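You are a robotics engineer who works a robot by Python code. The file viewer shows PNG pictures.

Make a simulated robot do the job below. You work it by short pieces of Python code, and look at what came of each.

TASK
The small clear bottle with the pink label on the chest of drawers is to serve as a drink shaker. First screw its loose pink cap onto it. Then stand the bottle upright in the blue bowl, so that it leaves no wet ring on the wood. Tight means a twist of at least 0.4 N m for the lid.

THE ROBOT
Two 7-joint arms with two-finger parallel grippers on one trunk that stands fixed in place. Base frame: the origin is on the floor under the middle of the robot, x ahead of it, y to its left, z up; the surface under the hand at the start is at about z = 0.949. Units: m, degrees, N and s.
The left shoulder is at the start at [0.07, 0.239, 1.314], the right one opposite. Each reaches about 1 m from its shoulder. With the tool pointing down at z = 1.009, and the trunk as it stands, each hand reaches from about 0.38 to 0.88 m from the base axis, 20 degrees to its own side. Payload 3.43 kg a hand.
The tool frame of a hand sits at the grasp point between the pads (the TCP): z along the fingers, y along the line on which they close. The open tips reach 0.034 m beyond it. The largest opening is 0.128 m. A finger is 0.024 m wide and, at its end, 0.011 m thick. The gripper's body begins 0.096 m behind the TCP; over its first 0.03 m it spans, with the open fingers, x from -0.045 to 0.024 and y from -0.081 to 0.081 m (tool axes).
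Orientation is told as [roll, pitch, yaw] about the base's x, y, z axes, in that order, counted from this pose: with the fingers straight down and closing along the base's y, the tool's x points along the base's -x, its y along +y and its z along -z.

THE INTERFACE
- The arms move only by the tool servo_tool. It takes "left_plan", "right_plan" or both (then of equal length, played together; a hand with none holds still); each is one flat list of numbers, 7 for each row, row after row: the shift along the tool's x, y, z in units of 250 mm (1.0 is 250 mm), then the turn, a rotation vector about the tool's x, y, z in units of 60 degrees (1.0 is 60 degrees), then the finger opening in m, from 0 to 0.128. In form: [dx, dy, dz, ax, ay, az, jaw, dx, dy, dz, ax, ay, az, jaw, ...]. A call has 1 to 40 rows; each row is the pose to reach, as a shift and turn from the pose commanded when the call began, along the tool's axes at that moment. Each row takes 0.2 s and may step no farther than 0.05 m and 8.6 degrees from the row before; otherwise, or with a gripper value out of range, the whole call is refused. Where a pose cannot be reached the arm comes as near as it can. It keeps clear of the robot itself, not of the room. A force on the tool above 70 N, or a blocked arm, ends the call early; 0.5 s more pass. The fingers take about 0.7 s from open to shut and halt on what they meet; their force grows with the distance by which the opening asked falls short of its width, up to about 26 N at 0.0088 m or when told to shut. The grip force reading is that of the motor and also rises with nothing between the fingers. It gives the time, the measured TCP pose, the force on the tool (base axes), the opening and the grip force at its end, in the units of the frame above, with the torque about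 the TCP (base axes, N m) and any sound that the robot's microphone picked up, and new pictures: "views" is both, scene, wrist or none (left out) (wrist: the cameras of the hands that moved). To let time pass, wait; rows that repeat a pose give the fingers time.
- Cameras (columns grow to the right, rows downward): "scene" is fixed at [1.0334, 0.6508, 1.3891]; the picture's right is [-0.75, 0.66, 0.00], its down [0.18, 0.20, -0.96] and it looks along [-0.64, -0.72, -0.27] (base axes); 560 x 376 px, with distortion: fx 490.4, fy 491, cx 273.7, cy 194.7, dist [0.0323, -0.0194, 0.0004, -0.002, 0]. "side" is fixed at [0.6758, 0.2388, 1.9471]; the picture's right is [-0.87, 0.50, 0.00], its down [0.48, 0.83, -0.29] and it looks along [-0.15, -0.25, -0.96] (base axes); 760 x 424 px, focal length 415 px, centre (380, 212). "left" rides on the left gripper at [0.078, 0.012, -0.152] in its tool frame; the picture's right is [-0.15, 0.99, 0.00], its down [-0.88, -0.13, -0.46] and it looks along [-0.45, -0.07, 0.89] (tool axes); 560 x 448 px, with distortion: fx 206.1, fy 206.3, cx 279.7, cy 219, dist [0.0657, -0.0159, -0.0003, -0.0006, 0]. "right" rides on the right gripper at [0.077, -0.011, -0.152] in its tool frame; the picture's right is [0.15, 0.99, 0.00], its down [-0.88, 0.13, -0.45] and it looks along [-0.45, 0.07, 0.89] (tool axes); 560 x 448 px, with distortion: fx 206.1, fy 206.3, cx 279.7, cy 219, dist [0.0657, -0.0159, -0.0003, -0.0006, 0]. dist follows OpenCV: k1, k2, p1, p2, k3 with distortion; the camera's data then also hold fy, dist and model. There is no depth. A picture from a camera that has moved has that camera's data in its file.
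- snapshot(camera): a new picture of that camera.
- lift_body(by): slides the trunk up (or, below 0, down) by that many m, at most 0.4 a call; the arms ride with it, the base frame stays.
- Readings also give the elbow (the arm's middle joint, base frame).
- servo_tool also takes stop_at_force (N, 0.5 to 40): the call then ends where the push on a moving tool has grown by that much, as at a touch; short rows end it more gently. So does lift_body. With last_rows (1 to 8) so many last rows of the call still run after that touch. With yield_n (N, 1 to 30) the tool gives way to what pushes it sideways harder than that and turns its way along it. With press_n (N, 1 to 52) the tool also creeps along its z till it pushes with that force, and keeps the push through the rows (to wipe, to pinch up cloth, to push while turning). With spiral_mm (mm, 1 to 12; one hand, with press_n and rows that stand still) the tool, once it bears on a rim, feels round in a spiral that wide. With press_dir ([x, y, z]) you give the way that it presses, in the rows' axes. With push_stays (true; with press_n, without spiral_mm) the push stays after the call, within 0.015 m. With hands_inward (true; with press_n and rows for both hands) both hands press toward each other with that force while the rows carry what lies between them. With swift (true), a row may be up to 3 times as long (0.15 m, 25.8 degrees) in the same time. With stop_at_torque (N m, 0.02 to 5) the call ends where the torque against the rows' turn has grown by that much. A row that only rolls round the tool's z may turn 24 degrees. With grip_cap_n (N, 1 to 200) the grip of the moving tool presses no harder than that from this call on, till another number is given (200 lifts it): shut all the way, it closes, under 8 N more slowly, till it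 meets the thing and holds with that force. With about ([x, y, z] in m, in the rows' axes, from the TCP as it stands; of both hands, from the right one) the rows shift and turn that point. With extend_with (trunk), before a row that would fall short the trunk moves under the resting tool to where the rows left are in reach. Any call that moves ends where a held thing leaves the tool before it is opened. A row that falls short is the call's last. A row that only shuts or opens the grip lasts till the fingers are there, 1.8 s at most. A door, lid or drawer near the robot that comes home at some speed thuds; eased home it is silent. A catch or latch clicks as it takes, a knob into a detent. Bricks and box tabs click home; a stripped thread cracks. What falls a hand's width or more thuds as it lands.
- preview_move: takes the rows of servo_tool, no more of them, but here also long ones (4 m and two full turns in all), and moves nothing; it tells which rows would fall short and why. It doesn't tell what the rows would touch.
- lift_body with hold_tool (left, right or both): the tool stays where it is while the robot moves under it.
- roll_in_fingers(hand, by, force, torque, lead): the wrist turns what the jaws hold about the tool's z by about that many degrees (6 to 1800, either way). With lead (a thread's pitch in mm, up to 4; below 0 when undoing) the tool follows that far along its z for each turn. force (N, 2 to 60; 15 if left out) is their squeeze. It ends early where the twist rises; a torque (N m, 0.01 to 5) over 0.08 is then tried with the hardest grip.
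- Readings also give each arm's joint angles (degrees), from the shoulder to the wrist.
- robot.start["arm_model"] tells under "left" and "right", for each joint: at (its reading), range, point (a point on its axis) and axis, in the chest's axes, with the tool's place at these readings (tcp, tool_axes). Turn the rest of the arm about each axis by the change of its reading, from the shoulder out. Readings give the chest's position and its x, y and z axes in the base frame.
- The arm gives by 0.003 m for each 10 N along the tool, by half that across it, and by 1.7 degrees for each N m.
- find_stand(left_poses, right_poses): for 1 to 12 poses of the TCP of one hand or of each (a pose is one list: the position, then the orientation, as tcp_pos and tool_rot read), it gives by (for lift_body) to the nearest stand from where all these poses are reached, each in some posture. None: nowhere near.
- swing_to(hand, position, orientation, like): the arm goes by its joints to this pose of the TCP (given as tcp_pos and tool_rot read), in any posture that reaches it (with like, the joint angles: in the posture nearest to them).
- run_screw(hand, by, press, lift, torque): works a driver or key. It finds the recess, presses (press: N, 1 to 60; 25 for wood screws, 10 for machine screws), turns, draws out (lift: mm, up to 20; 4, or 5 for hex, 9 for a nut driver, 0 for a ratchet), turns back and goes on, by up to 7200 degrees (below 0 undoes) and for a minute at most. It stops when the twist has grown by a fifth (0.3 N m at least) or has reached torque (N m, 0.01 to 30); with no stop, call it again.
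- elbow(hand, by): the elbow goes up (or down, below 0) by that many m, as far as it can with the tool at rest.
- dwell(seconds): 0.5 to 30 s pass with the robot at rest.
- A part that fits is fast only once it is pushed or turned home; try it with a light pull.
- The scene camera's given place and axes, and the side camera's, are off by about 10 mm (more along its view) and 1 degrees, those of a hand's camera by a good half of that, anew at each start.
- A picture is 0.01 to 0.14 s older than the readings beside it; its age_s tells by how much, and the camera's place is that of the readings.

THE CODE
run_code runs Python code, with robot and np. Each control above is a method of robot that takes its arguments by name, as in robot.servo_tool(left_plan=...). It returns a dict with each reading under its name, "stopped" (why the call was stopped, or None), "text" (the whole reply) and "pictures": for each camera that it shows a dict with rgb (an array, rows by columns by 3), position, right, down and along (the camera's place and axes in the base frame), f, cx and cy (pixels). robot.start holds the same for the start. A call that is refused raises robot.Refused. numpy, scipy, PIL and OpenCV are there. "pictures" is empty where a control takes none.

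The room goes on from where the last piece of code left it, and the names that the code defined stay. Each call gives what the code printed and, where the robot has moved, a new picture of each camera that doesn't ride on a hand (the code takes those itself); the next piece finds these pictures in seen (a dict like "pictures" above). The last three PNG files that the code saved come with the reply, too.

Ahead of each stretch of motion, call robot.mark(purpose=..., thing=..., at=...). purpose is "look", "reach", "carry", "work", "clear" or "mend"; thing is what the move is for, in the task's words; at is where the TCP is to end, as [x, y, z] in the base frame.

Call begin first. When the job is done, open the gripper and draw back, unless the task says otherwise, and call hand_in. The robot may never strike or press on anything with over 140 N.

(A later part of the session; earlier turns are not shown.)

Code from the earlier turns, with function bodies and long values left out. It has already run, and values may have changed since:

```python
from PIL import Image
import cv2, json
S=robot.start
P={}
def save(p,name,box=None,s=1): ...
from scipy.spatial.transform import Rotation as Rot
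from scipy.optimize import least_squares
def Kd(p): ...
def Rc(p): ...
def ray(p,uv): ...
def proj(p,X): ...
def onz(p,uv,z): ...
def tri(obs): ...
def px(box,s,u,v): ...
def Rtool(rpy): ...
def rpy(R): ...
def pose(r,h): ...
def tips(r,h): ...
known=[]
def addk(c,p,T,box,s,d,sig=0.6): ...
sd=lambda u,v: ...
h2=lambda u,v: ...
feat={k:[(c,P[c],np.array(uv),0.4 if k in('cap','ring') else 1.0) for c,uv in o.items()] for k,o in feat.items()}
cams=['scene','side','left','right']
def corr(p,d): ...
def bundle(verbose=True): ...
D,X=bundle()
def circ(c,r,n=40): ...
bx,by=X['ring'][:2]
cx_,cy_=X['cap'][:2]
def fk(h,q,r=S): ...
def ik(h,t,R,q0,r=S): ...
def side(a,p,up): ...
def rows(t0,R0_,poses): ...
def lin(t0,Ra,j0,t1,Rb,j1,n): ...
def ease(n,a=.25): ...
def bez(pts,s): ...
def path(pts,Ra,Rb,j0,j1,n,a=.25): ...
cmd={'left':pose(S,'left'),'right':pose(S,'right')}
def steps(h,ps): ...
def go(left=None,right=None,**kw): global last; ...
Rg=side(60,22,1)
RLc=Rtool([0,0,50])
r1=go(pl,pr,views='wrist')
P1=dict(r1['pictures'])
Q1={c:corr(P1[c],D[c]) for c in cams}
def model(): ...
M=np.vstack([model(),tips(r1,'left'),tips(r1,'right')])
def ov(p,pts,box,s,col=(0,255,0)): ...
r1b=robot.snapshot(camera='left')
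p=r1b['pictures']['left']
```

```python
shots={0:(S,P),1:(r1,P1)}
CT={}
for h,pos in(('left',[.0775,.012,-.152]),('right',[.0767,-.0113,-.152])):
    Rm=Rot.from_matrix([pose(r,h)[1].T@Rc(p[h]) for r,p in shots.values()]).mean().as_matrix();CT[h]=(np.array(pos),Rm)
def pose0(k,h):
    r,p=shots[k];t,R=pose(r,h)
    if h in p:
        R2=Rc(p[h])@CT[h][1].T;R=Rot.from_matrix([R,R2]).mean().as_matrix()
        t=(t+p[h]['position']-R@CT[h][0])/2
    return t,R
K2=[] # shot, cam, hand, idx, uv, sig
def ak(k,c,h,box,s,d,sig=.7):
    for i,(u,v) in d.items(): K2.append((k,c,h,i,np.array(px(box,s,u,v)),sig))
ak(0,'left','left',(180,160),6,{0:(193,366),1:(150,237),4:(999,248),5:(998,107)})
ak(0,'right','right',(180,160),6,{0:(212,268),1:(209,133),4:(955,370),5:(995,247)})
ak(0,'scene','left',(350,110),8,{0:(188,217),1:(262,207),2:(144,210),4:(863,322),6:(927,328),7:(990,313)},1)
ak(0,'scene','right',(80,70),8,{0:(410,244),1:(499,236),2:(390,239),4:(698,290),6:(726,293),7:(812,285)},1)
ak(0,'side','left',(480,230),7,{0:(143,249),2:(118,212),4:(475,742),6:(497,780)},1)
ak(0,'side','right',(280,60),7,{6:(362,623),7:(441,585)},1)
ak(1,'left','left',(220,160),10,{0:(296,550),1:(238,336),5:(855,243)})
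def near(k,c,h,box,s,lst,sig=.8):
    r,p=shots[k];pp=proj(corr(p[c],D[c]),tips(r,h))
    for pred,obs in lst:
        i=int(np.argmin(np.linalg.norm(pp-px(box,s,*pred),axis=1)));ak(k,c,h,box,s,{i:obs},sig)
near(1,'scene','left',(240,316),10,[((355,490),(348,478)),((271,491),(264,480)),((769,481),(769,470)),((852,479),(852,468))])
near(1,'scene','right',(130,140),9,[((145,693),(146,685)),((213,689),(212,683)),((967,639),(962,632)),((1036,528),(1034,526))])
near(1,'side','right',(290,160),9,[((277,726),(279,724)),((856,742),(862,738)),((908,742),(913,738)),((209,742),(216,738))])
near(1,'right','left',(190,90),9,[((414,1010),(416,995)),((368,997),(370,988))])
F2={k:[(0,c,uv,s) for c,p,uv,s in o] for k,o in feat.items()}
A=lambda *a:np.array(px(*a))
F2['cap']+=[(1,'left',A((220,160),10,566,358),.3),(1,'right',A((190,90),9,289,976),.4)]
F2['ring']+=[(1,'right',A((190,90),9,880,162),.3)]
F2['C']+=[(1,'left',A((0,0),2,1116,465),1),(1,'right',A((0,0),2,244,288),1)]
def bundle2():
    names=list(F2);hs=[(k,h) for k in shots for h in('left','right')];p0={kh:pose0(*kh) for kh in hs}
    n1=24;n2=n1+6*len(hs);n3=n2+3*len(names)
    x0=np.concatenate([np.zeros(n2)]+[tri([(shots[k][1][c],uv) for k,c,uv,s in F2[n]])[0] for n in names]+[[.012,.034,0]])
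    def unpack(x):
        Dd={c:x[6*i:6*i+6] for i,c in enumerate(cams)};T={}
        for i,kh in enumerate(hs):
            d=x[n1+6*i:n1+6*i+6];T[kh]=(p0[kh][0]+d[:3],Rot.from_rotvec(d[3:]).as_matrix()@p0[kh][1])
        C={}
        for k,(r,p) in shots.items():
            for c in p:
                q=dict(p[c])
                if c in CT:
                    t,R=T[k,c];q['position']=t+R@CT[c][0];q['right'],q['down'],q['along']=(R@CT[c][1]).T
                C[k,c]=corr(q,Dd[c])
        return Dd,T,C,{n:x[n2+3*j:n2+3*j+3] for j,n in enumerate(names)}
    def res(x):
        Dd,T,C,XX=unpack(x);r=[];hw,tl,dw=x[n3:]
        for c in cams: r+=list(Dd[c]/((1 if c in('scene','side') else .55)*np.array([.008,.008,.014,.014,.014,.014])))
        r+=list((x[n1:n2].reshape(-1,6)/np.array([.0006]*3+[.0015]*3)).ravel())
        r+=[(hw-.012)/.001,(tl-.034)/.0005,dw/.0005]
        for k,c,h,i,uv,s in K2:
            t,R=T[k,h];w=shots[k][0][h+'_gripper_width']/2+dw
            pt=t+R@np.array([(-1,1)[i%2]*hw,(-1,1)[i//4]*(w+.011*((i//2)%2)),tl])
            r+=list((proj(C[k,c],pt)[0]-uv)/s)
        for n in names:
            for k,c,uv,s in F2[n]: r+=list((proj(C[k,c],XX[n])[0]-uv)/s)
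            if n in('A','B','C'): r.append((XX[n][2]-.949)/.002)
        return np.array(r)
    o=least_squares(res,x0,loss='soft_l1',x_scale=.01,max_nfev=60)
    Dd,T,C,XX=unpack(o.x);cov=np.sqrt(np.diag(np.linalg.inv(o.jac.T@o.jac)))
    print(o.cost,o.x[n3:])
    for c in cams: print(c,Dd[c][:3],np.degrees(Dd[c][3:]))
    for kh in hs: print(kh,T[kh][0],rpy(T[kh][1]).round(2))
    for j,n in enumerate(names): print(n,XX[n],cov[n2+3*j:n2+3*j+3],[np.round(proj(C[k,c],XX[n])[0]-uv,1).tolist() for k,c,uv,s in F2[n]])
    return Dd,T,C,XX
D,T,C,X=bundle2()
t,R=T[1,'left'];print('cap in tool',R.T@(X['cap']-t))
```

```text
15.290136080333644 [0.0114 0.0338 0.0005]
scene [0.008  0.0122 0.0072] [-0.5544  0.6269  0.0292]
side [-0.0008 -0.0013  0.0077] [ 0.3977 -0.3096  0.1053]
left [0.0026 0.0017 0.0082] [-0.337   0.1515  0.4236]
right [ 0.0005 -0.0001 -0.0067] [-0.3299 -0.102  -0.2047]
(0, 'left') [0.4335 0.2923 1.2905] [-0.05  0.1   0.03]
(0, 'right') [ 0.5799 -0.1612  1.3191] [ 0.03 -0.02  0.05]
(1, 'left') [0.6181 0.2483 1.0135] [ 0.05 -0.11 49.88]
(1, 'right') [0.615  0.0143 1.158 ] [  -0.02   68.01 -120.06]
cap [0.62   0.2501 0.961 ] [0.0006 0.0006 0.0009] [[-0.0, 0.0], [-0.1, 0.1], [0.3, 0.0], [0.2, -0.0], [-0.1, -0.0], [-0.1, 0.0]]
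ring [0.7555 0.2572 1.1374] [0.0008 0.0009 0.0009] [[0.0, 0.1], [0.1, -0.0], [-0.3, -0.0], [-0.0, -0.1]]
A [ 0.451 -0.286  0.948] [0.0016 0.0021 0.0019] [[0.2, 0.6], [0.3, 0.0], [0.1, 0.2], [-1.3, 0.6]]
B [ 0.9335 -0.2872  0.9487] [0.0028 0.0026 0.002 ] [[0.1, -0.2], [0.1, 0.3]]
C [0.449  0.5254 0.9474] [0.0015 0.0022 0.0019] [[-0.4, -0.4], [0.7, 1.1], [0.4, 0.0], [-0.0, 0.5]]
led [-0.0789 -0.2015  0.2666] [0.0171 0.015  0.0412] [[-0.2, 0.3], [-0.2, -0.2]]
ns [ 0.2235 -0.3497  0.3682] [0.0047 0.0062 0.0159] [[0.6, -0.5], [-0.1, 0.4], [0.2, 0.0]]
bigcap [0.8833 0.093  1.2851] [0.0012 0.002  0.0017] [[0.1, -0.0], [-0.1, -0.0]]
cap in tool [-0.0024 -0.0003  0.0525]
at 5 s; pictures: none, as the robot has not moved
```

```python
bx,by=X['ring'][:2];cx_,cy_=X['cap'][:2]
# re-base the commanded poses on the best estimate of where the hands are
cmd['left']=(T[1,'left'][0].copy(),T[1,'left'][1].copy());cmd['right']=(T[1,'right'][0].copy(),T[1,'right'][1].copy())
tc=np.array([cx_,cy_,.9850])
pl=path([cmd['left'][0],tc],cmd['left'][1],RLc,.055,.046,5)
robot.mark(purpose='reach',thing='pink cap',at=tc.tolist())
r2=go(pl+[(tc,RLc,0.0)],views='wrist')
p=r2['pictures']['left']
Image.fromarray(ov(corr(p,D['left']),np.vstack([circ([cx_,cy_,.961],.0165,20),tips(r2,'left')]),(220,160,340,240),10)).save('a.png')
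pr_=robot.snapshot(camera='right')['pictures']['right']
Image.fromarray(ov(pr_,None,(190,160,270,220),12)).save('b.png')
```

```text
time: 7.2
left_tcp_pos: [0.6197, 0.2502, 0.9846]
left_tool_rot: [-0.1, 0.3, 50.3]
left_force: [0.1, 0.2, 0.6]
left_wrist_torque: [0.0, -0.01, -0.03]
left_gripper_width: 0.0317
left_finger_force: 25.8
left_joint angles: [84.5, 43.1, -96.0, 98.5, 84.6, -80.8, 106.4]
left_elbow: [0.403, 0.5082, 1.2799]
right_tcp_pos: [0.6152, 0.0142, 1.1582]
right_tool_rot: [-0.2, 68.0, -120.2]
right_force: [0.1, 0.3, 0.1]
right_wrist_torque: [-0.02, -0.02, 0.01]
right_gripper_width: 0.1279
right_finger_force: 0.0
right_joint angles: [71.6, 41.1, -77.7, 121.2, -132.9, 33.8, 33.3]
right_elbow: [0.3988, -0.4973, 1.2119]
left joints allow a turn about the tool's z of: [270.0, -60.0]
trunk travel left (down, up): [-0.794, 0.146]
chest position: [0.0056, 0.0008, 1.3151]
chest axes: [[1.0, 0.0, -0.0043], [0.0, 1.0, -0.0003], [0.0043, 0.0003, 1.0]]
at 7 s; pictures: scene, side, a.png, b.png
```

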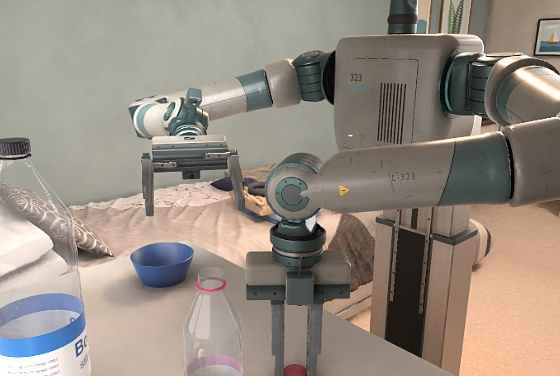

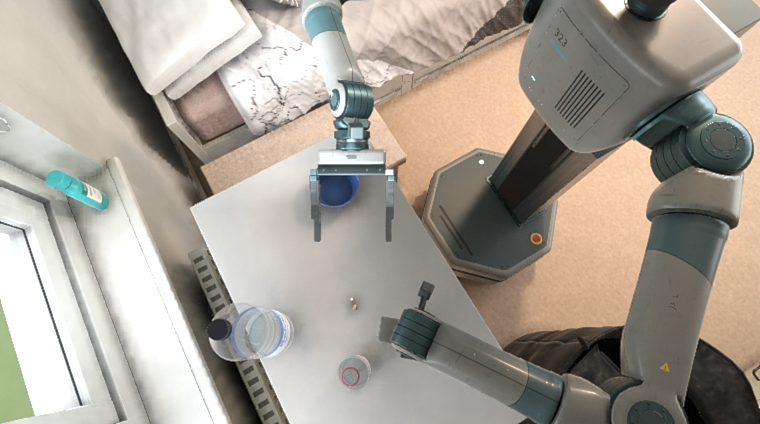

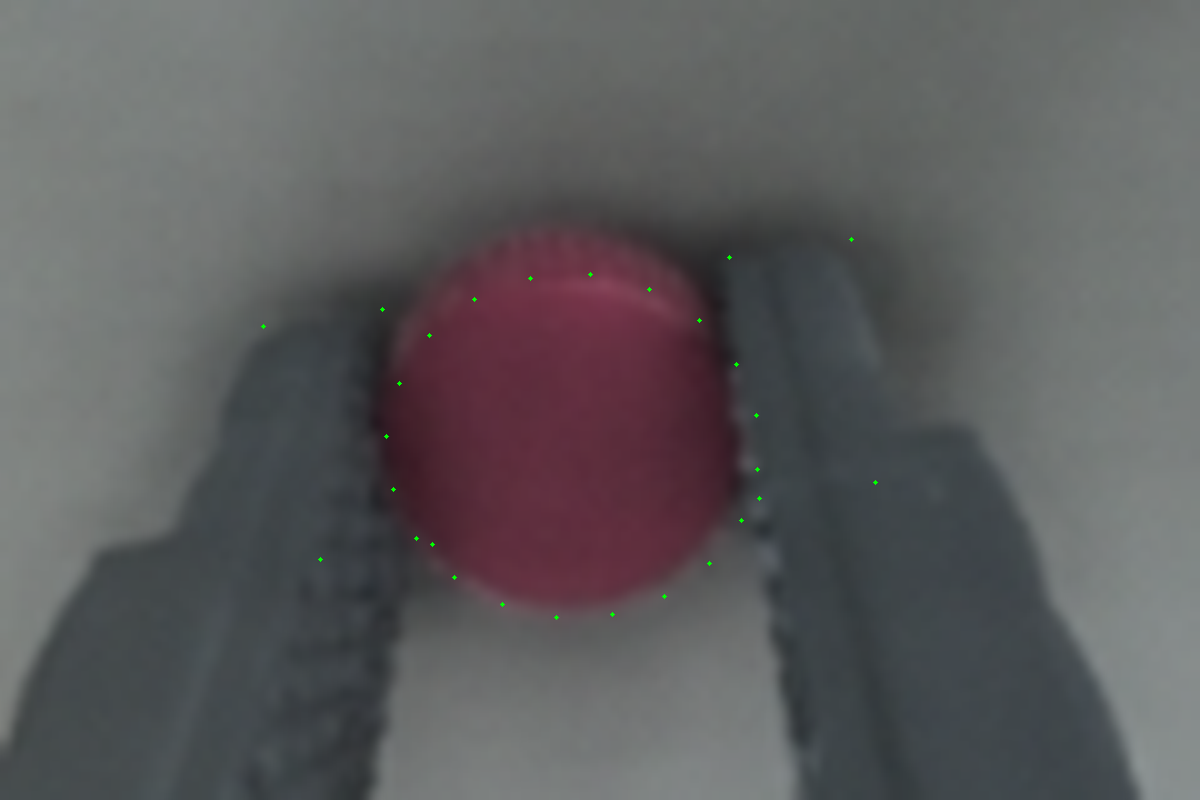

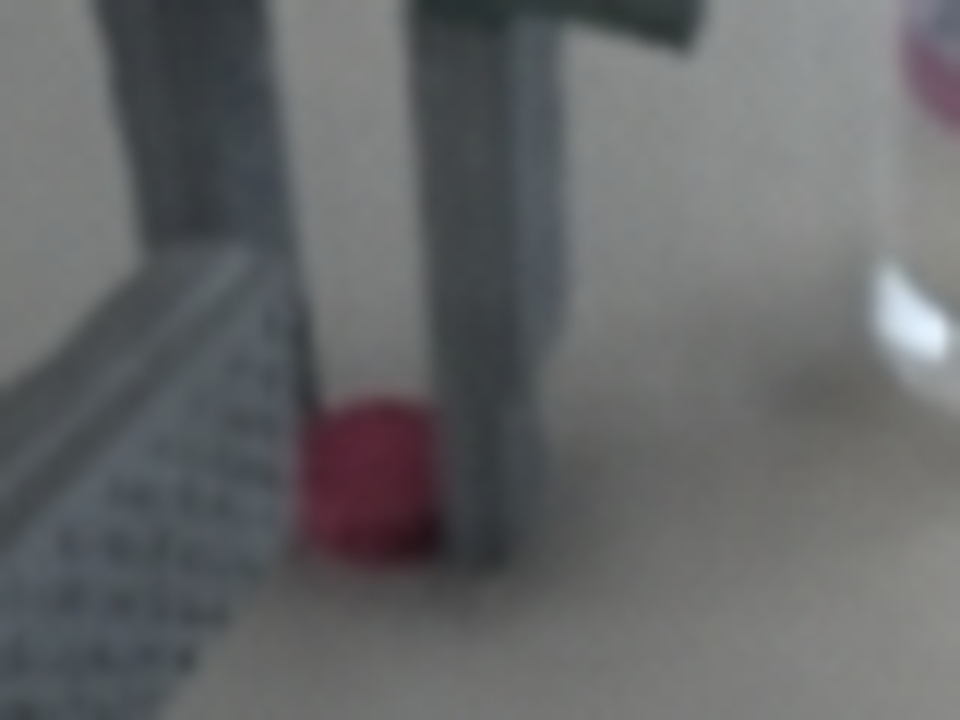

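```python
capimg0=r2['pictures']['left']
th=np.array([bx,by,1.200]);RLh=Rtool([0,0,125])
pl=path([cmd['left'][0],[cx_,cy_,1.17],[cx_+.01,cy_,1.27],th],cmd['left'][1],RLh,0,0,17)
q=np.array(r2['left_joint angles'])
for t,R,j in pl:
    q,e=ik('left',t,R,q);print(t,round(np.hypot(t[0]-bx,t[1]-by),3),q.round())
tg=np.array([bx,by,1.045])
pr=[(cmd['right'][0],cmd['right'][1],.128)]*7+path([cmd['right'][0],tg],cmd['right'][1],Rg,.128,.09,14)
pl=pl+[pl[-1]]*4
print(steps('left',pl),steps('right',pr))
print(robot.preview_move(left_plan=rows(*cmd['left'],pl),right_plan=rows(*cmd['right'],pr))['text'])
```

```text
[0.62   0.2501 0.9881] 0.136 [ 85.  43. -96.  98.  85. -81. 106.]
[0.62   0.2501 0.9975] 0.136 [ 85.  43. -96.  98.  85. -82. 108.]
[0.6201 0.2501 1.0132] 0.136 [ 87.  43. -95.  98.  86. -83. 112.]
[0.6203 0.2501 1.0351] 0.135 [ 88.  43. -94.  99.  88. -85. 117.]
[0.621  0.2501 1.0617] 0.135 [ 91.  43. -93.  99.  90. -87. 123.]
[0.6222 0.2502 1.0882] 0.133 [ 93.  43. -92.  99.  92. -89. 128.]
[0.6242 0.2502 1.1148] 0.131 [ 95.  43. -92.  98.  94. -91. 134.]
[0.6276 0.2504 1.1411] 0.128 [ 97.  42. -91.  97.  96. -93. 139.]
[0.6332 0.2506 1.1671] 0.123 [ 99.  42. -90.  95.  97. -95. 144.]
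[0.6425 0.2511 1.192 ] 0.113 [101.  40. -90.  92.  99. -97. 148.]
[0.6589 0.2519 1.2127] 0.097 [103.  39. -90.  87. 100. -99. 151.]
[0.6833 0.2532 1.2222] 0.072 [103.  36. -90.  80.  99. -99. 153.]
[0.7096 0.2546 1.2196] 0.046 [103.  33. -91.  73.  99. -99. 155.]
[0.7303 0.2558 1.2124] 0.025 [102.  31. -91.  68.  98. -98. 156.]
[0.7445 0.2566 1.2059] 0.011 [102.  29. -92.  63.  97. -98. 157.]
[0.7528 0.257  1.2015] 0.003 [101.  28. -92.  61.  97. -98. 157.]
[0.7555 0.2572 1.2   ] 0.0 [101.  28. -92.  60.  97. -97. 158.]
(np.float64(0.026601642965618774), np.float64(5.875576036866377)) (np.float64(0.02861175686519828), np.float64(0.004542734268587886))
every row is in reach
at 7 s; pictures: scene, side
```

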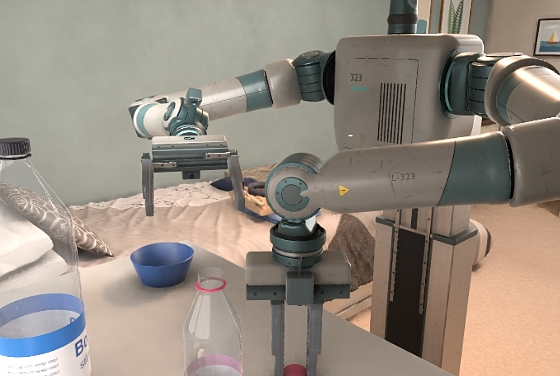

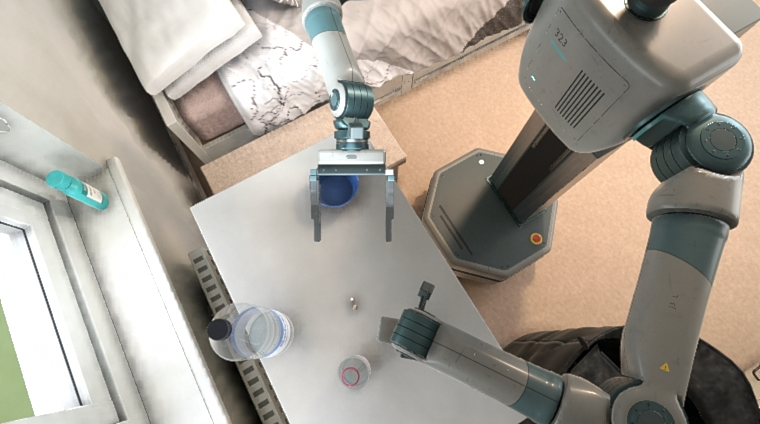

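```python
robot.mark(purpose='carry',thing='pink cap',at=th.tolist())
r3=go(pl,pr,views='both')
P3=dict(r3['pictures']);print(P3.keys())
save(P3['left'],'a.png',s=2);save(P3['right'],'b.png',s=2);save(P3['scene'],'c.png',(160,230,270,320),10)
```

```text
time: 12.6
left_tcp_pos: [0.7554, 0.2569, 1.2016]
left_tool_rot: [0.3, 0.0, 125.0]
left_force: [0.1, -0.9, -0.4]
left_wrist_torque: [0.02, 0.0, 0.0]
left_gripper_width: 0.0315
left_finger_force: 25.7
left_joint angles: [101.3, 28.4, -91.5, 61.9, 97.0, -98.0, 158.9]
left_elbow: [0.4523, 0.4137, 1.3885]
right_tcp_pos: [0.7567, 0.2572, 1.0455]
right_tool_rot: [0.4, 67.7, -119.9]
right_force: [-0.2, -0.3, -1.0]
right_wrist_torque: [-0.01, -0.01, -0.03]
right_gripper_width: 0.0918
right_finger_force: 0.1
right_joint angles: [71.9, 2.7, -88.4, 68.7, -129.4, 17.6, 23.6]
right_elbow: [0.4781, -0.2262, 1.1839]
left joints allow a turn about the tool's z of: [330.0, -10.0]
right joints allow a turn about the tool's z of: [180.0, -250.0]
trunk travel left (down, up): [-0.794, 0.146]
chest position: [0.0074, 0.0016, 1.3148]
chest axes: [[1.0, 0.0, -0.0052], [0.0, 1.0, -0.0011], [0.0052, 0.0011, 1.0]]
dict_keys(['scene', 'right', 'left'])
at 13 s; pictures: scene, side, a.png, b.png, c.png
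```

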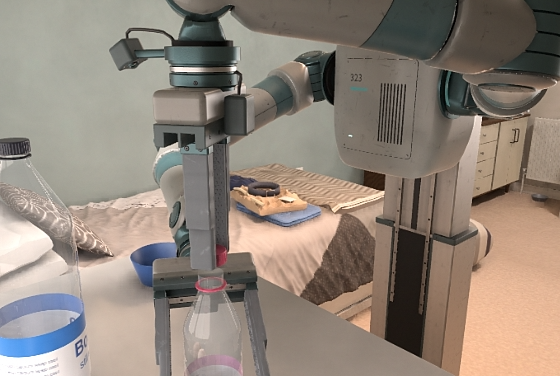

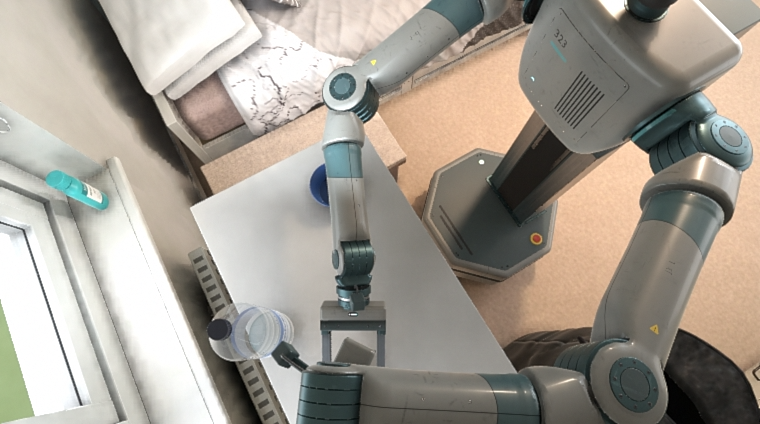

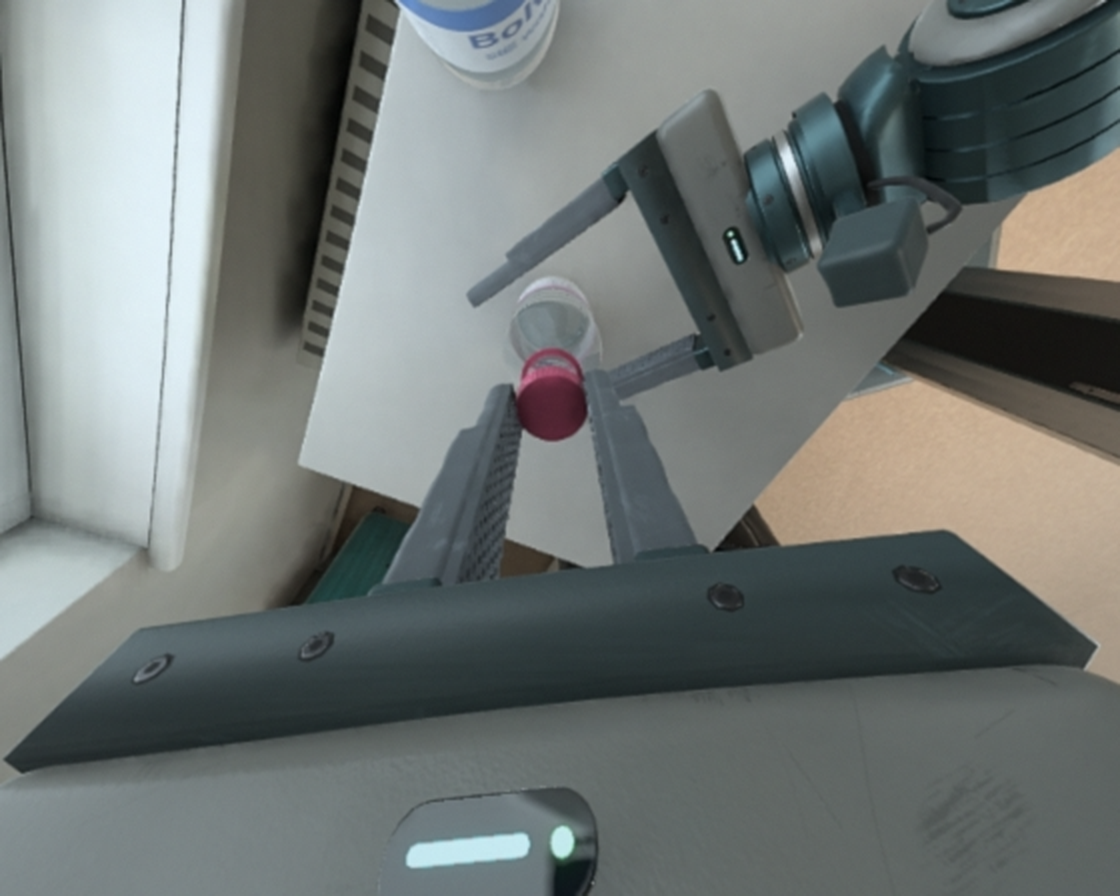

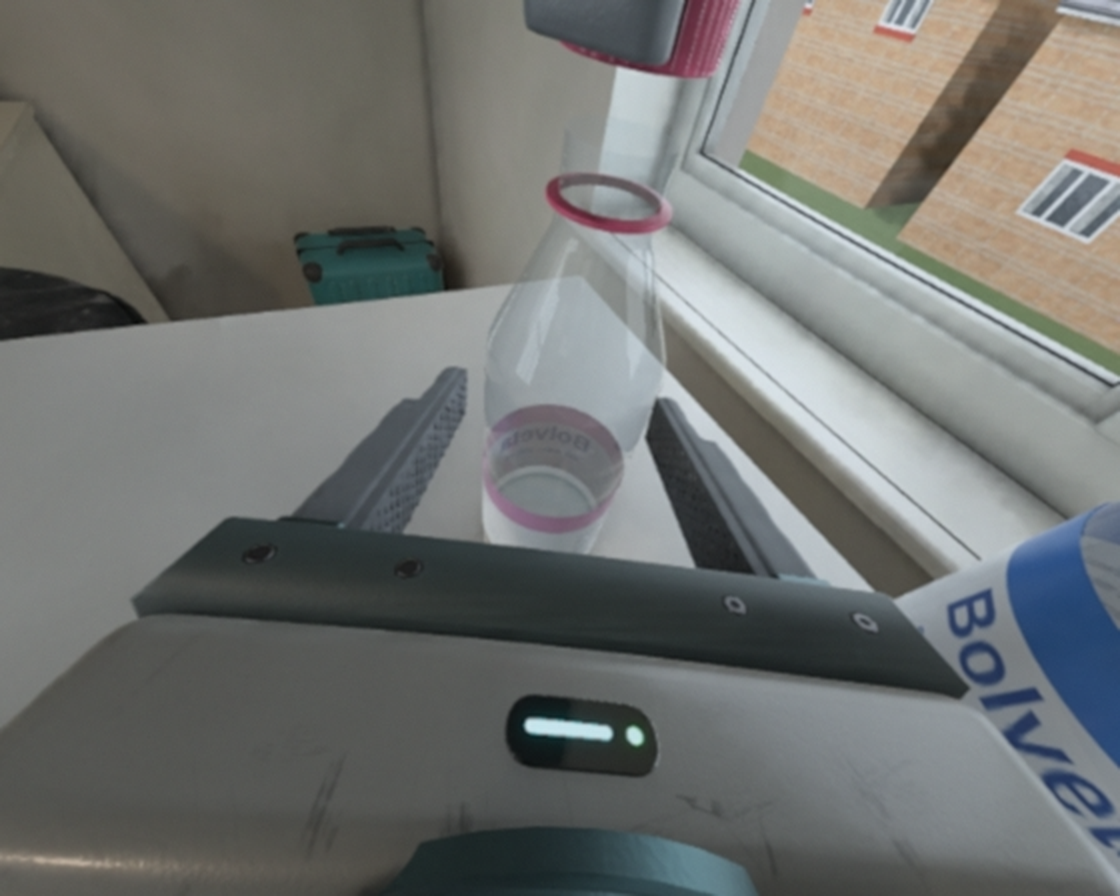

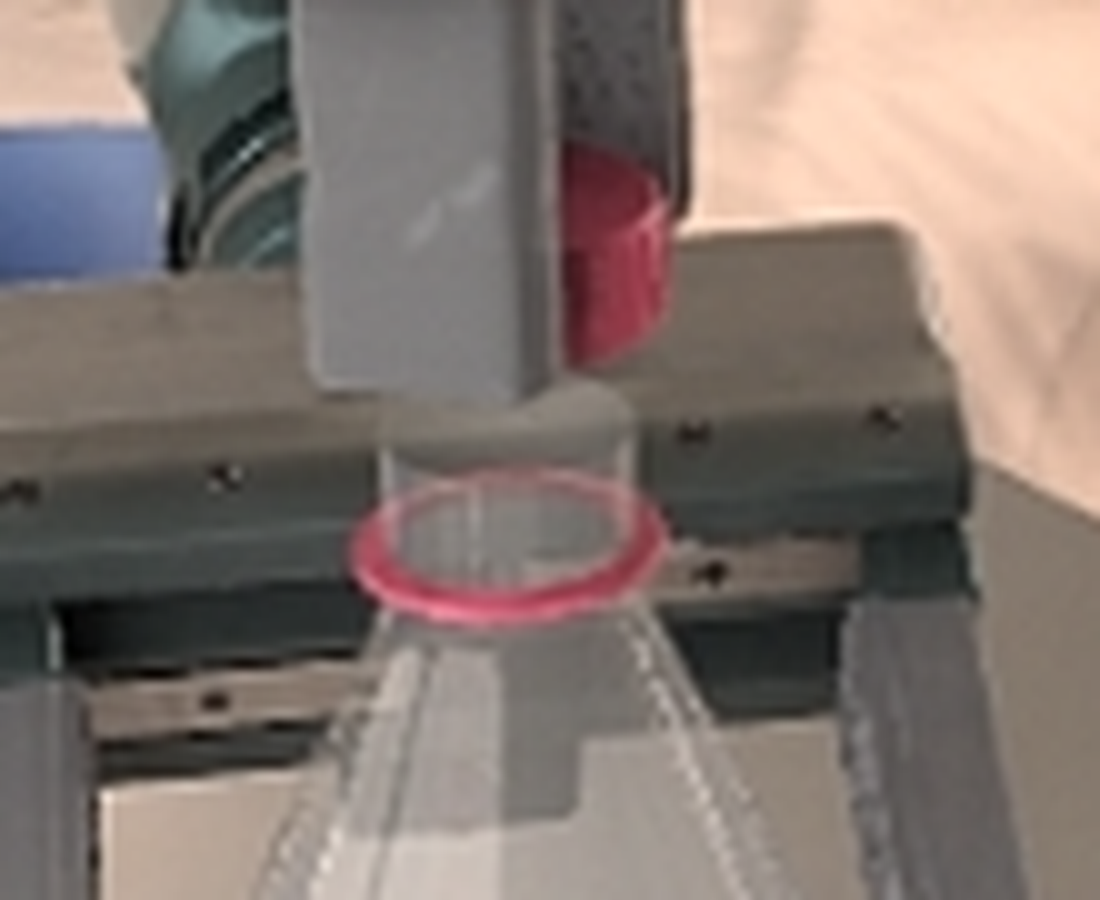

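```python
P3['side']=seen['side'];shots[3]=(r3,P3)
def hc(r,p,h,t=None,R=None):
    if t is None:
        t,R=pose(r,h);R2=Rc(p)@CT[h][1].T;R=Rot.from_matrix([R,R2]).mean().as_matrix();t=(t+p['position']-R@CT[h][0])/2
    q=dict(p);q['position']=t+R@CT[h][0];q['right'],q['down'],q['along']=(R@CT[h][1]).T
    return corr(q,D[h]),t,R
qr,t_r,R_r=hc(r3,P3['right'],'right');ql,t_l,R_l=hc(r3,P3['left'],'left')
print(t_r,rpy(R_r),R_r[:,1],t_l,rpy(R_l))
M=np.vstack([circ([bx,by,1.1374],.0165,24),circ([bx,by,1.151],.0135,24),circ(t_l+R_l[:,2]*.036,.0162,24),circ([bx,by,1.03],.0315,24),tips(r3,'right')])
Image.fromarray(ov(qr,M,(200,0,400,280),4.5)).save('a.png')
Image.fromarray(ov(ql,M,(220,120,340,230),10)).save('b.png')
Image.fromarray(ov(corr(P3['scene'],D['scene']),M,(140,230,280,376),8)).save('c.png')
```

```text
[0.7564 0.2575 1.0458] [   0.4151   67.7518 -119.8966] [ 0.8636 -0.5042  0.0027] [0.7555 0.2578 1.2012] [  0.3405  -0.0097 125.038 ]
at 13 s; pictures: a.png, b.png, c.png
```

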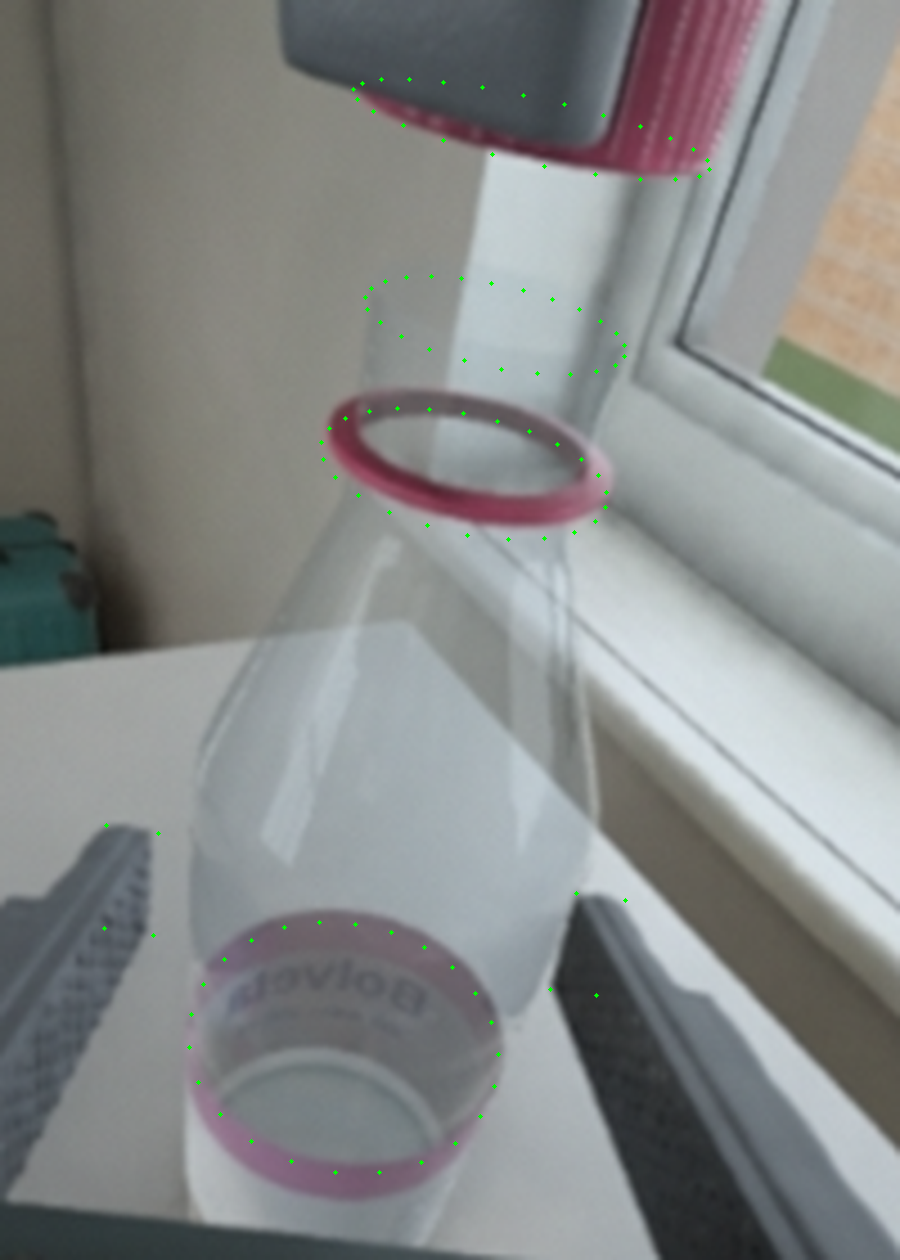

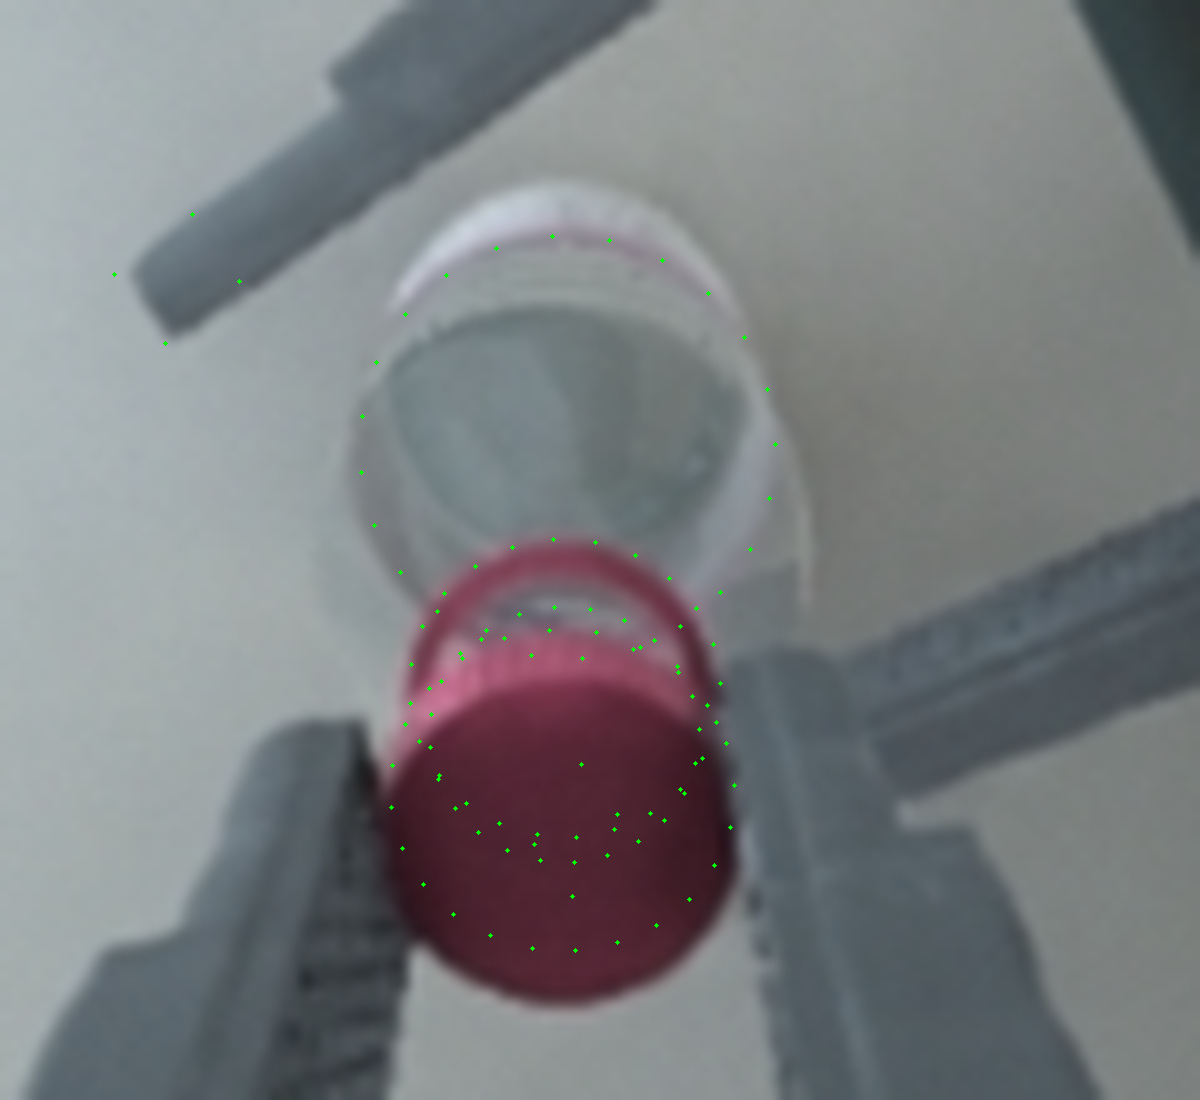

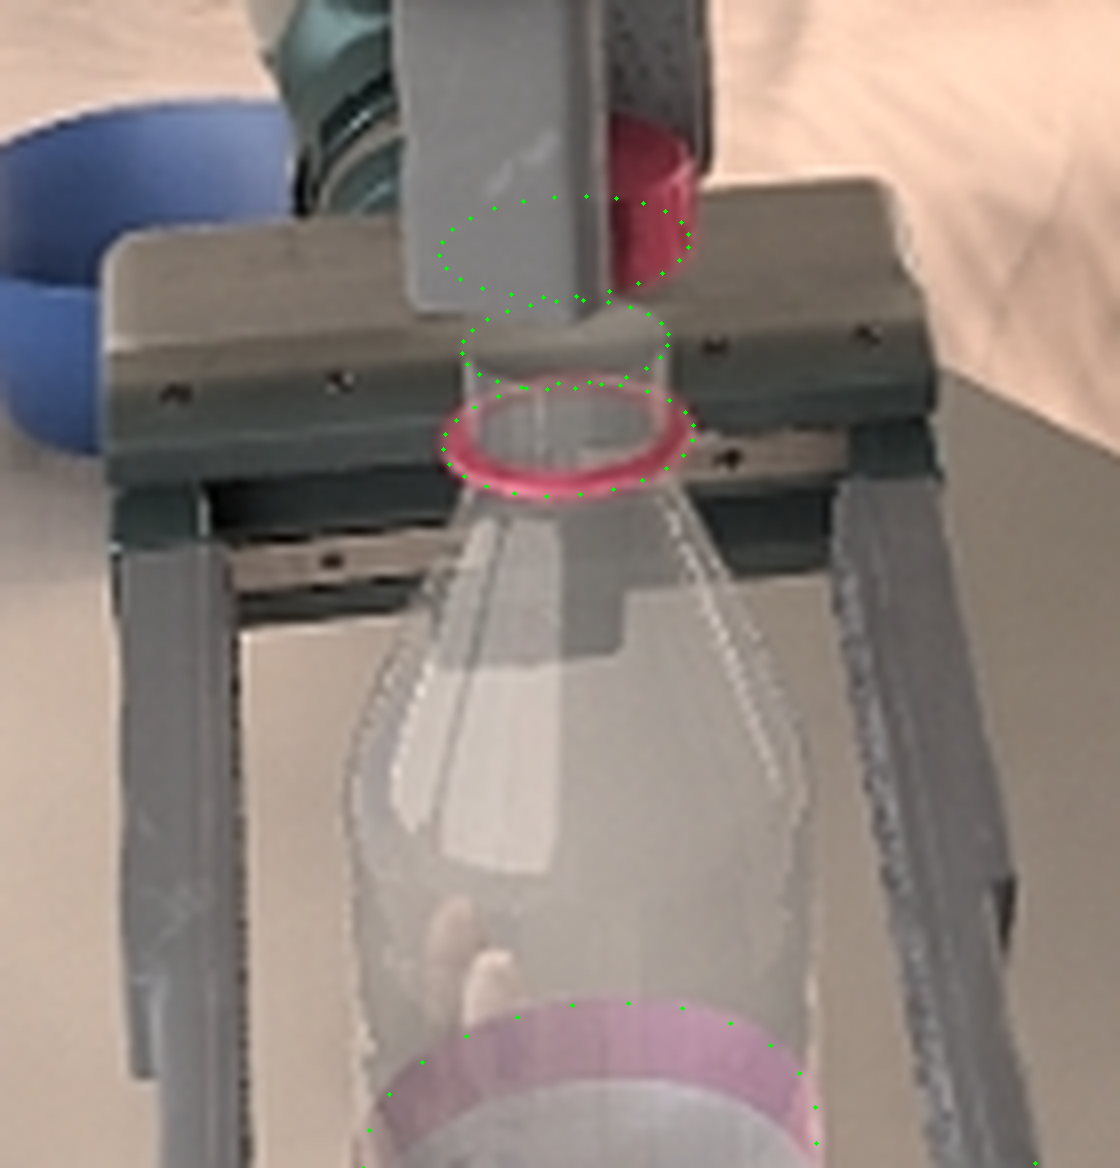

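```python
robot.mark(purpose='reach',thing='small clear bottle',at=tg.tolist())
r4=go(right=[(cmd['right'][0],cmd['right'][1],0.0)],grip_cap_n=22,views='both')
P4=dict(r4['pictures']);P4['left']=robot.snapshot(camera='left')['pictures']['left']
qr,t_r,R_r=hc(r4,P4['right'],'right');ql,t_l,R_l=hc(r4,P4['left'],'left')
print(t_r,t_l)
M=np.vstack([circ([bx,by,1.1374],.0165,24),circ([bx,by,1.151],.0135,24),circ(t_l+R_l[:,2]*.036,.0162,24)])
Image.fromarray(ov(qr,M,(250,0,390,130),8)).save('a.png')
Image.fromarray(ov(ql,M[:24],(240,160,320,230),14)).save('b.png')
Image.fromarray(ov(corr(P4['scene'],D['scene']),M,(180,235,245,305),14)).save('c.png')
```

```text
time: 13.7
left_tcp_pos: [0.7556, 0.2571, 1.2015]
left_tool_rot: [0.3, 0.0, 125.0]
left_force: [0.6, -0.2, 0.4]
left_mean force: [-0.06, 0.05, -0.05]
left_wrist_torque: [-0.02, 0.02, 0.02]
left_gripper_width: 0.0315
left_finger_force: 26.2
left_joint angles: [101.3, 28.5, -91.5, 61.9, 97.0, -98.0, 158.9]
left_elbow: [0.4523, 0.4137, 1.3885]
right_tcp_pos: [0.7566, 0.257, 1.0455]
right_tool_rot: [0.4, 67.9, -120.0]
right_force: [-0.8, 1.1, 0.8]
right_mean force: [0.06, 0.09, -0.18]
right_wrist_torque: [0.02, 0.01, 0.01]
right_gripper_width: 0.0621
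right_finger_force: 20.7
right_joint angles: [71.8, 2.8, -88.2, 68.9, -129.6, 17.6, 23.6]
right_elbow: [0.481, -0.2288, 1.1822]
right joints allow a turn about the tool's z of: [180.0, -250.0]
trunk travel left (down, up): [-0.794, 0.146]
chest position: [0.0076, 0.0018, 1.3147]
chest axes: [[1.0, 0.0, -0.0053], [0.0, 1.0, -0.0013], [0.0053, 0.0013, 1.0]]
[0.7563 0.2573 1.0459] [0.7557 0.258  1.2011]
at 14 s; pictures: scene, side, a.png, b.png, c.png
```

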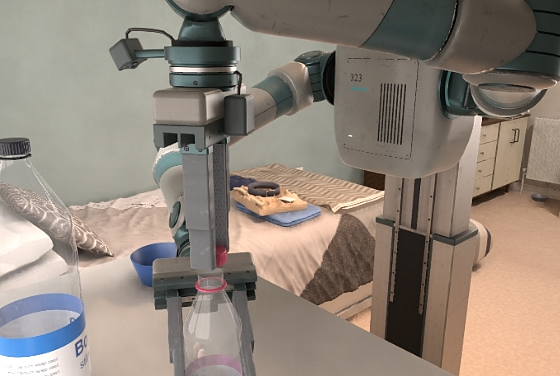

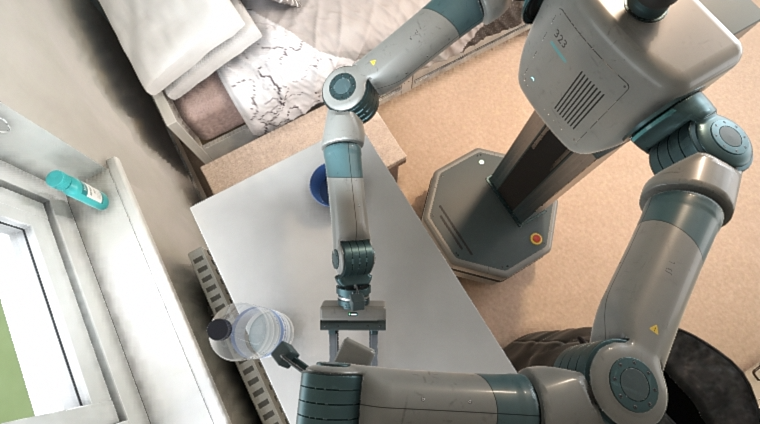

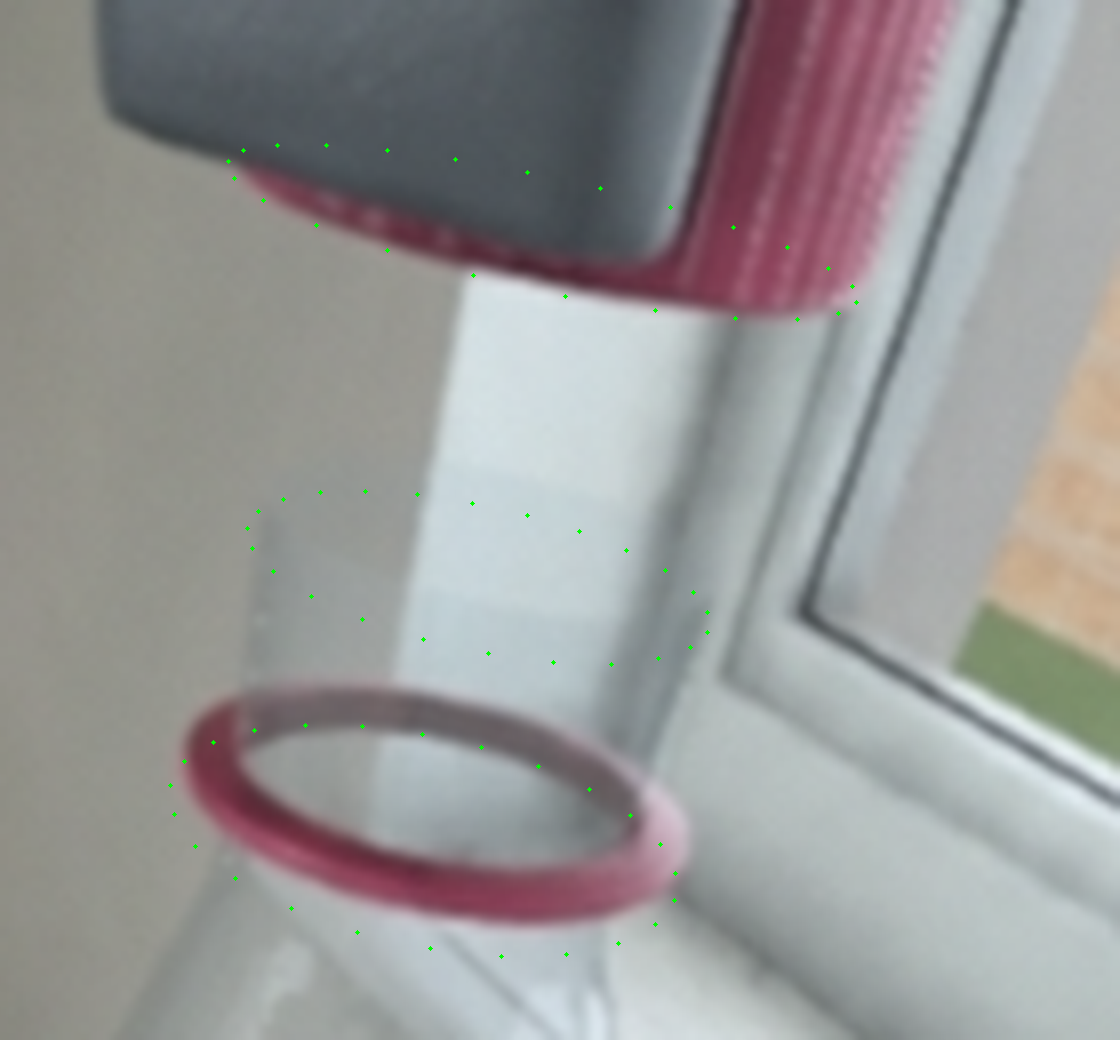

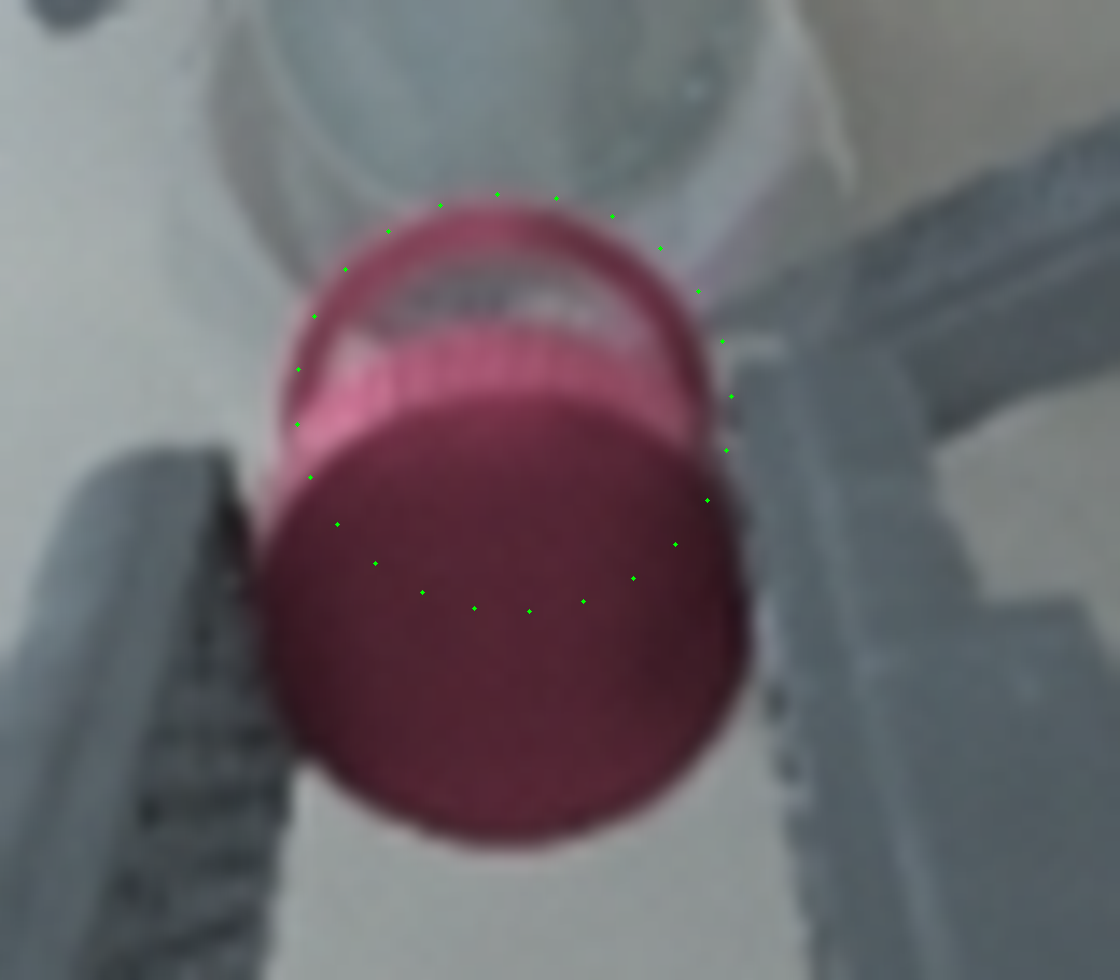

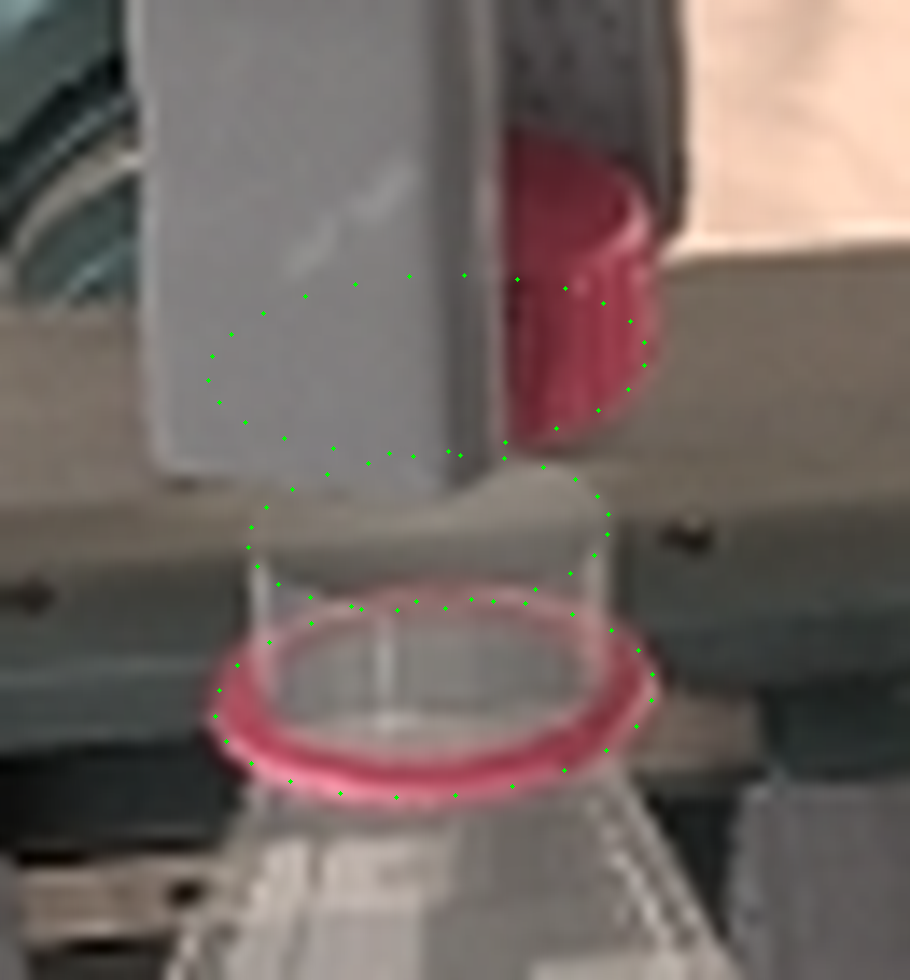

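```python
cmd['left']=(t_l.copy(),R_l.copy())
ax=np.array([t_l[0]+.0007,t_l[1]-.0001])
pl=[(np.r_[ax,z],RLh,0.0) for z in (1.197,1.193,1.190,1.1875,1.185,1.183,1.181,1.179,1.177,1.175)]
robot.mark(purpose='carry',thing='pink cap',at=[*ax.tolist(),1.179])
r5=go(pl,stop_at_force=4,views='both')
def look(r,rb=(250,0,390,130)):
    p={c:robot.snapshot(camera=c)['pictures'][c] for c in('left','right','scene')}
    save(p['right'],'a.png',rb,7);save(p['left'],'b.png',(220,130,340,240),8);save(p['scene'],'c.png',(160,235,265,376),7)
    return p
P5=look(r5)
```

```text
time: 16.0
left_tcp_pos: [0.7572, 0.2576, 1.181]
left_tool_rot: [-0.1, 0.2, 125.1]
left_force: [1.0, -1.2, 1.1]
left_wrist_torque: [-0.03, 0.05, 0.01]
left_gripper_width: 0.0315
left_finger_force: 26.1
left_joint angles: [99.6, 29.1, -91.3, 63.3, 95.9, -96.3, 159.5]
left_elbow: [0.4551, 0.4197, 1.3798]
right_tcp_pos: [0.757, 0.2556, 1.045]
right_tool_rot: [1.0, 68.0, -119.4]
right_force: [-0.5, 0.6, 0.1]
right_wrist_torque: [-0.05, -0.16, -0.04]
right_gripper_width: 0.062
right_finger_force: 20.7
right_joint angles: [71.8, 2.8, -88.3, 68.7, -129.5, 17.4, 23.3]
right_elbow: [0.481, -0.2288, 1.1822]
left joints allow a turn about the tool's z of: [330.0, -10.0]
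trunk travel left (down, up): [-0.795, 0.145]
chest position: [0.0075, 0.0018, 1.3147]
chest axes: [[1.0, 0.0001, -0.0053], [-0.0001, 1.0, -0.0013], [0.0053, 0.0013, 1.0]]
stopped in row 9 (left hand): the force on the tool changed by as much as was asked; the commanded pose now lies on the row's line, as far along as the tool got
at 16 s; pictures: scene, side, a.png, b.png, c.png
```

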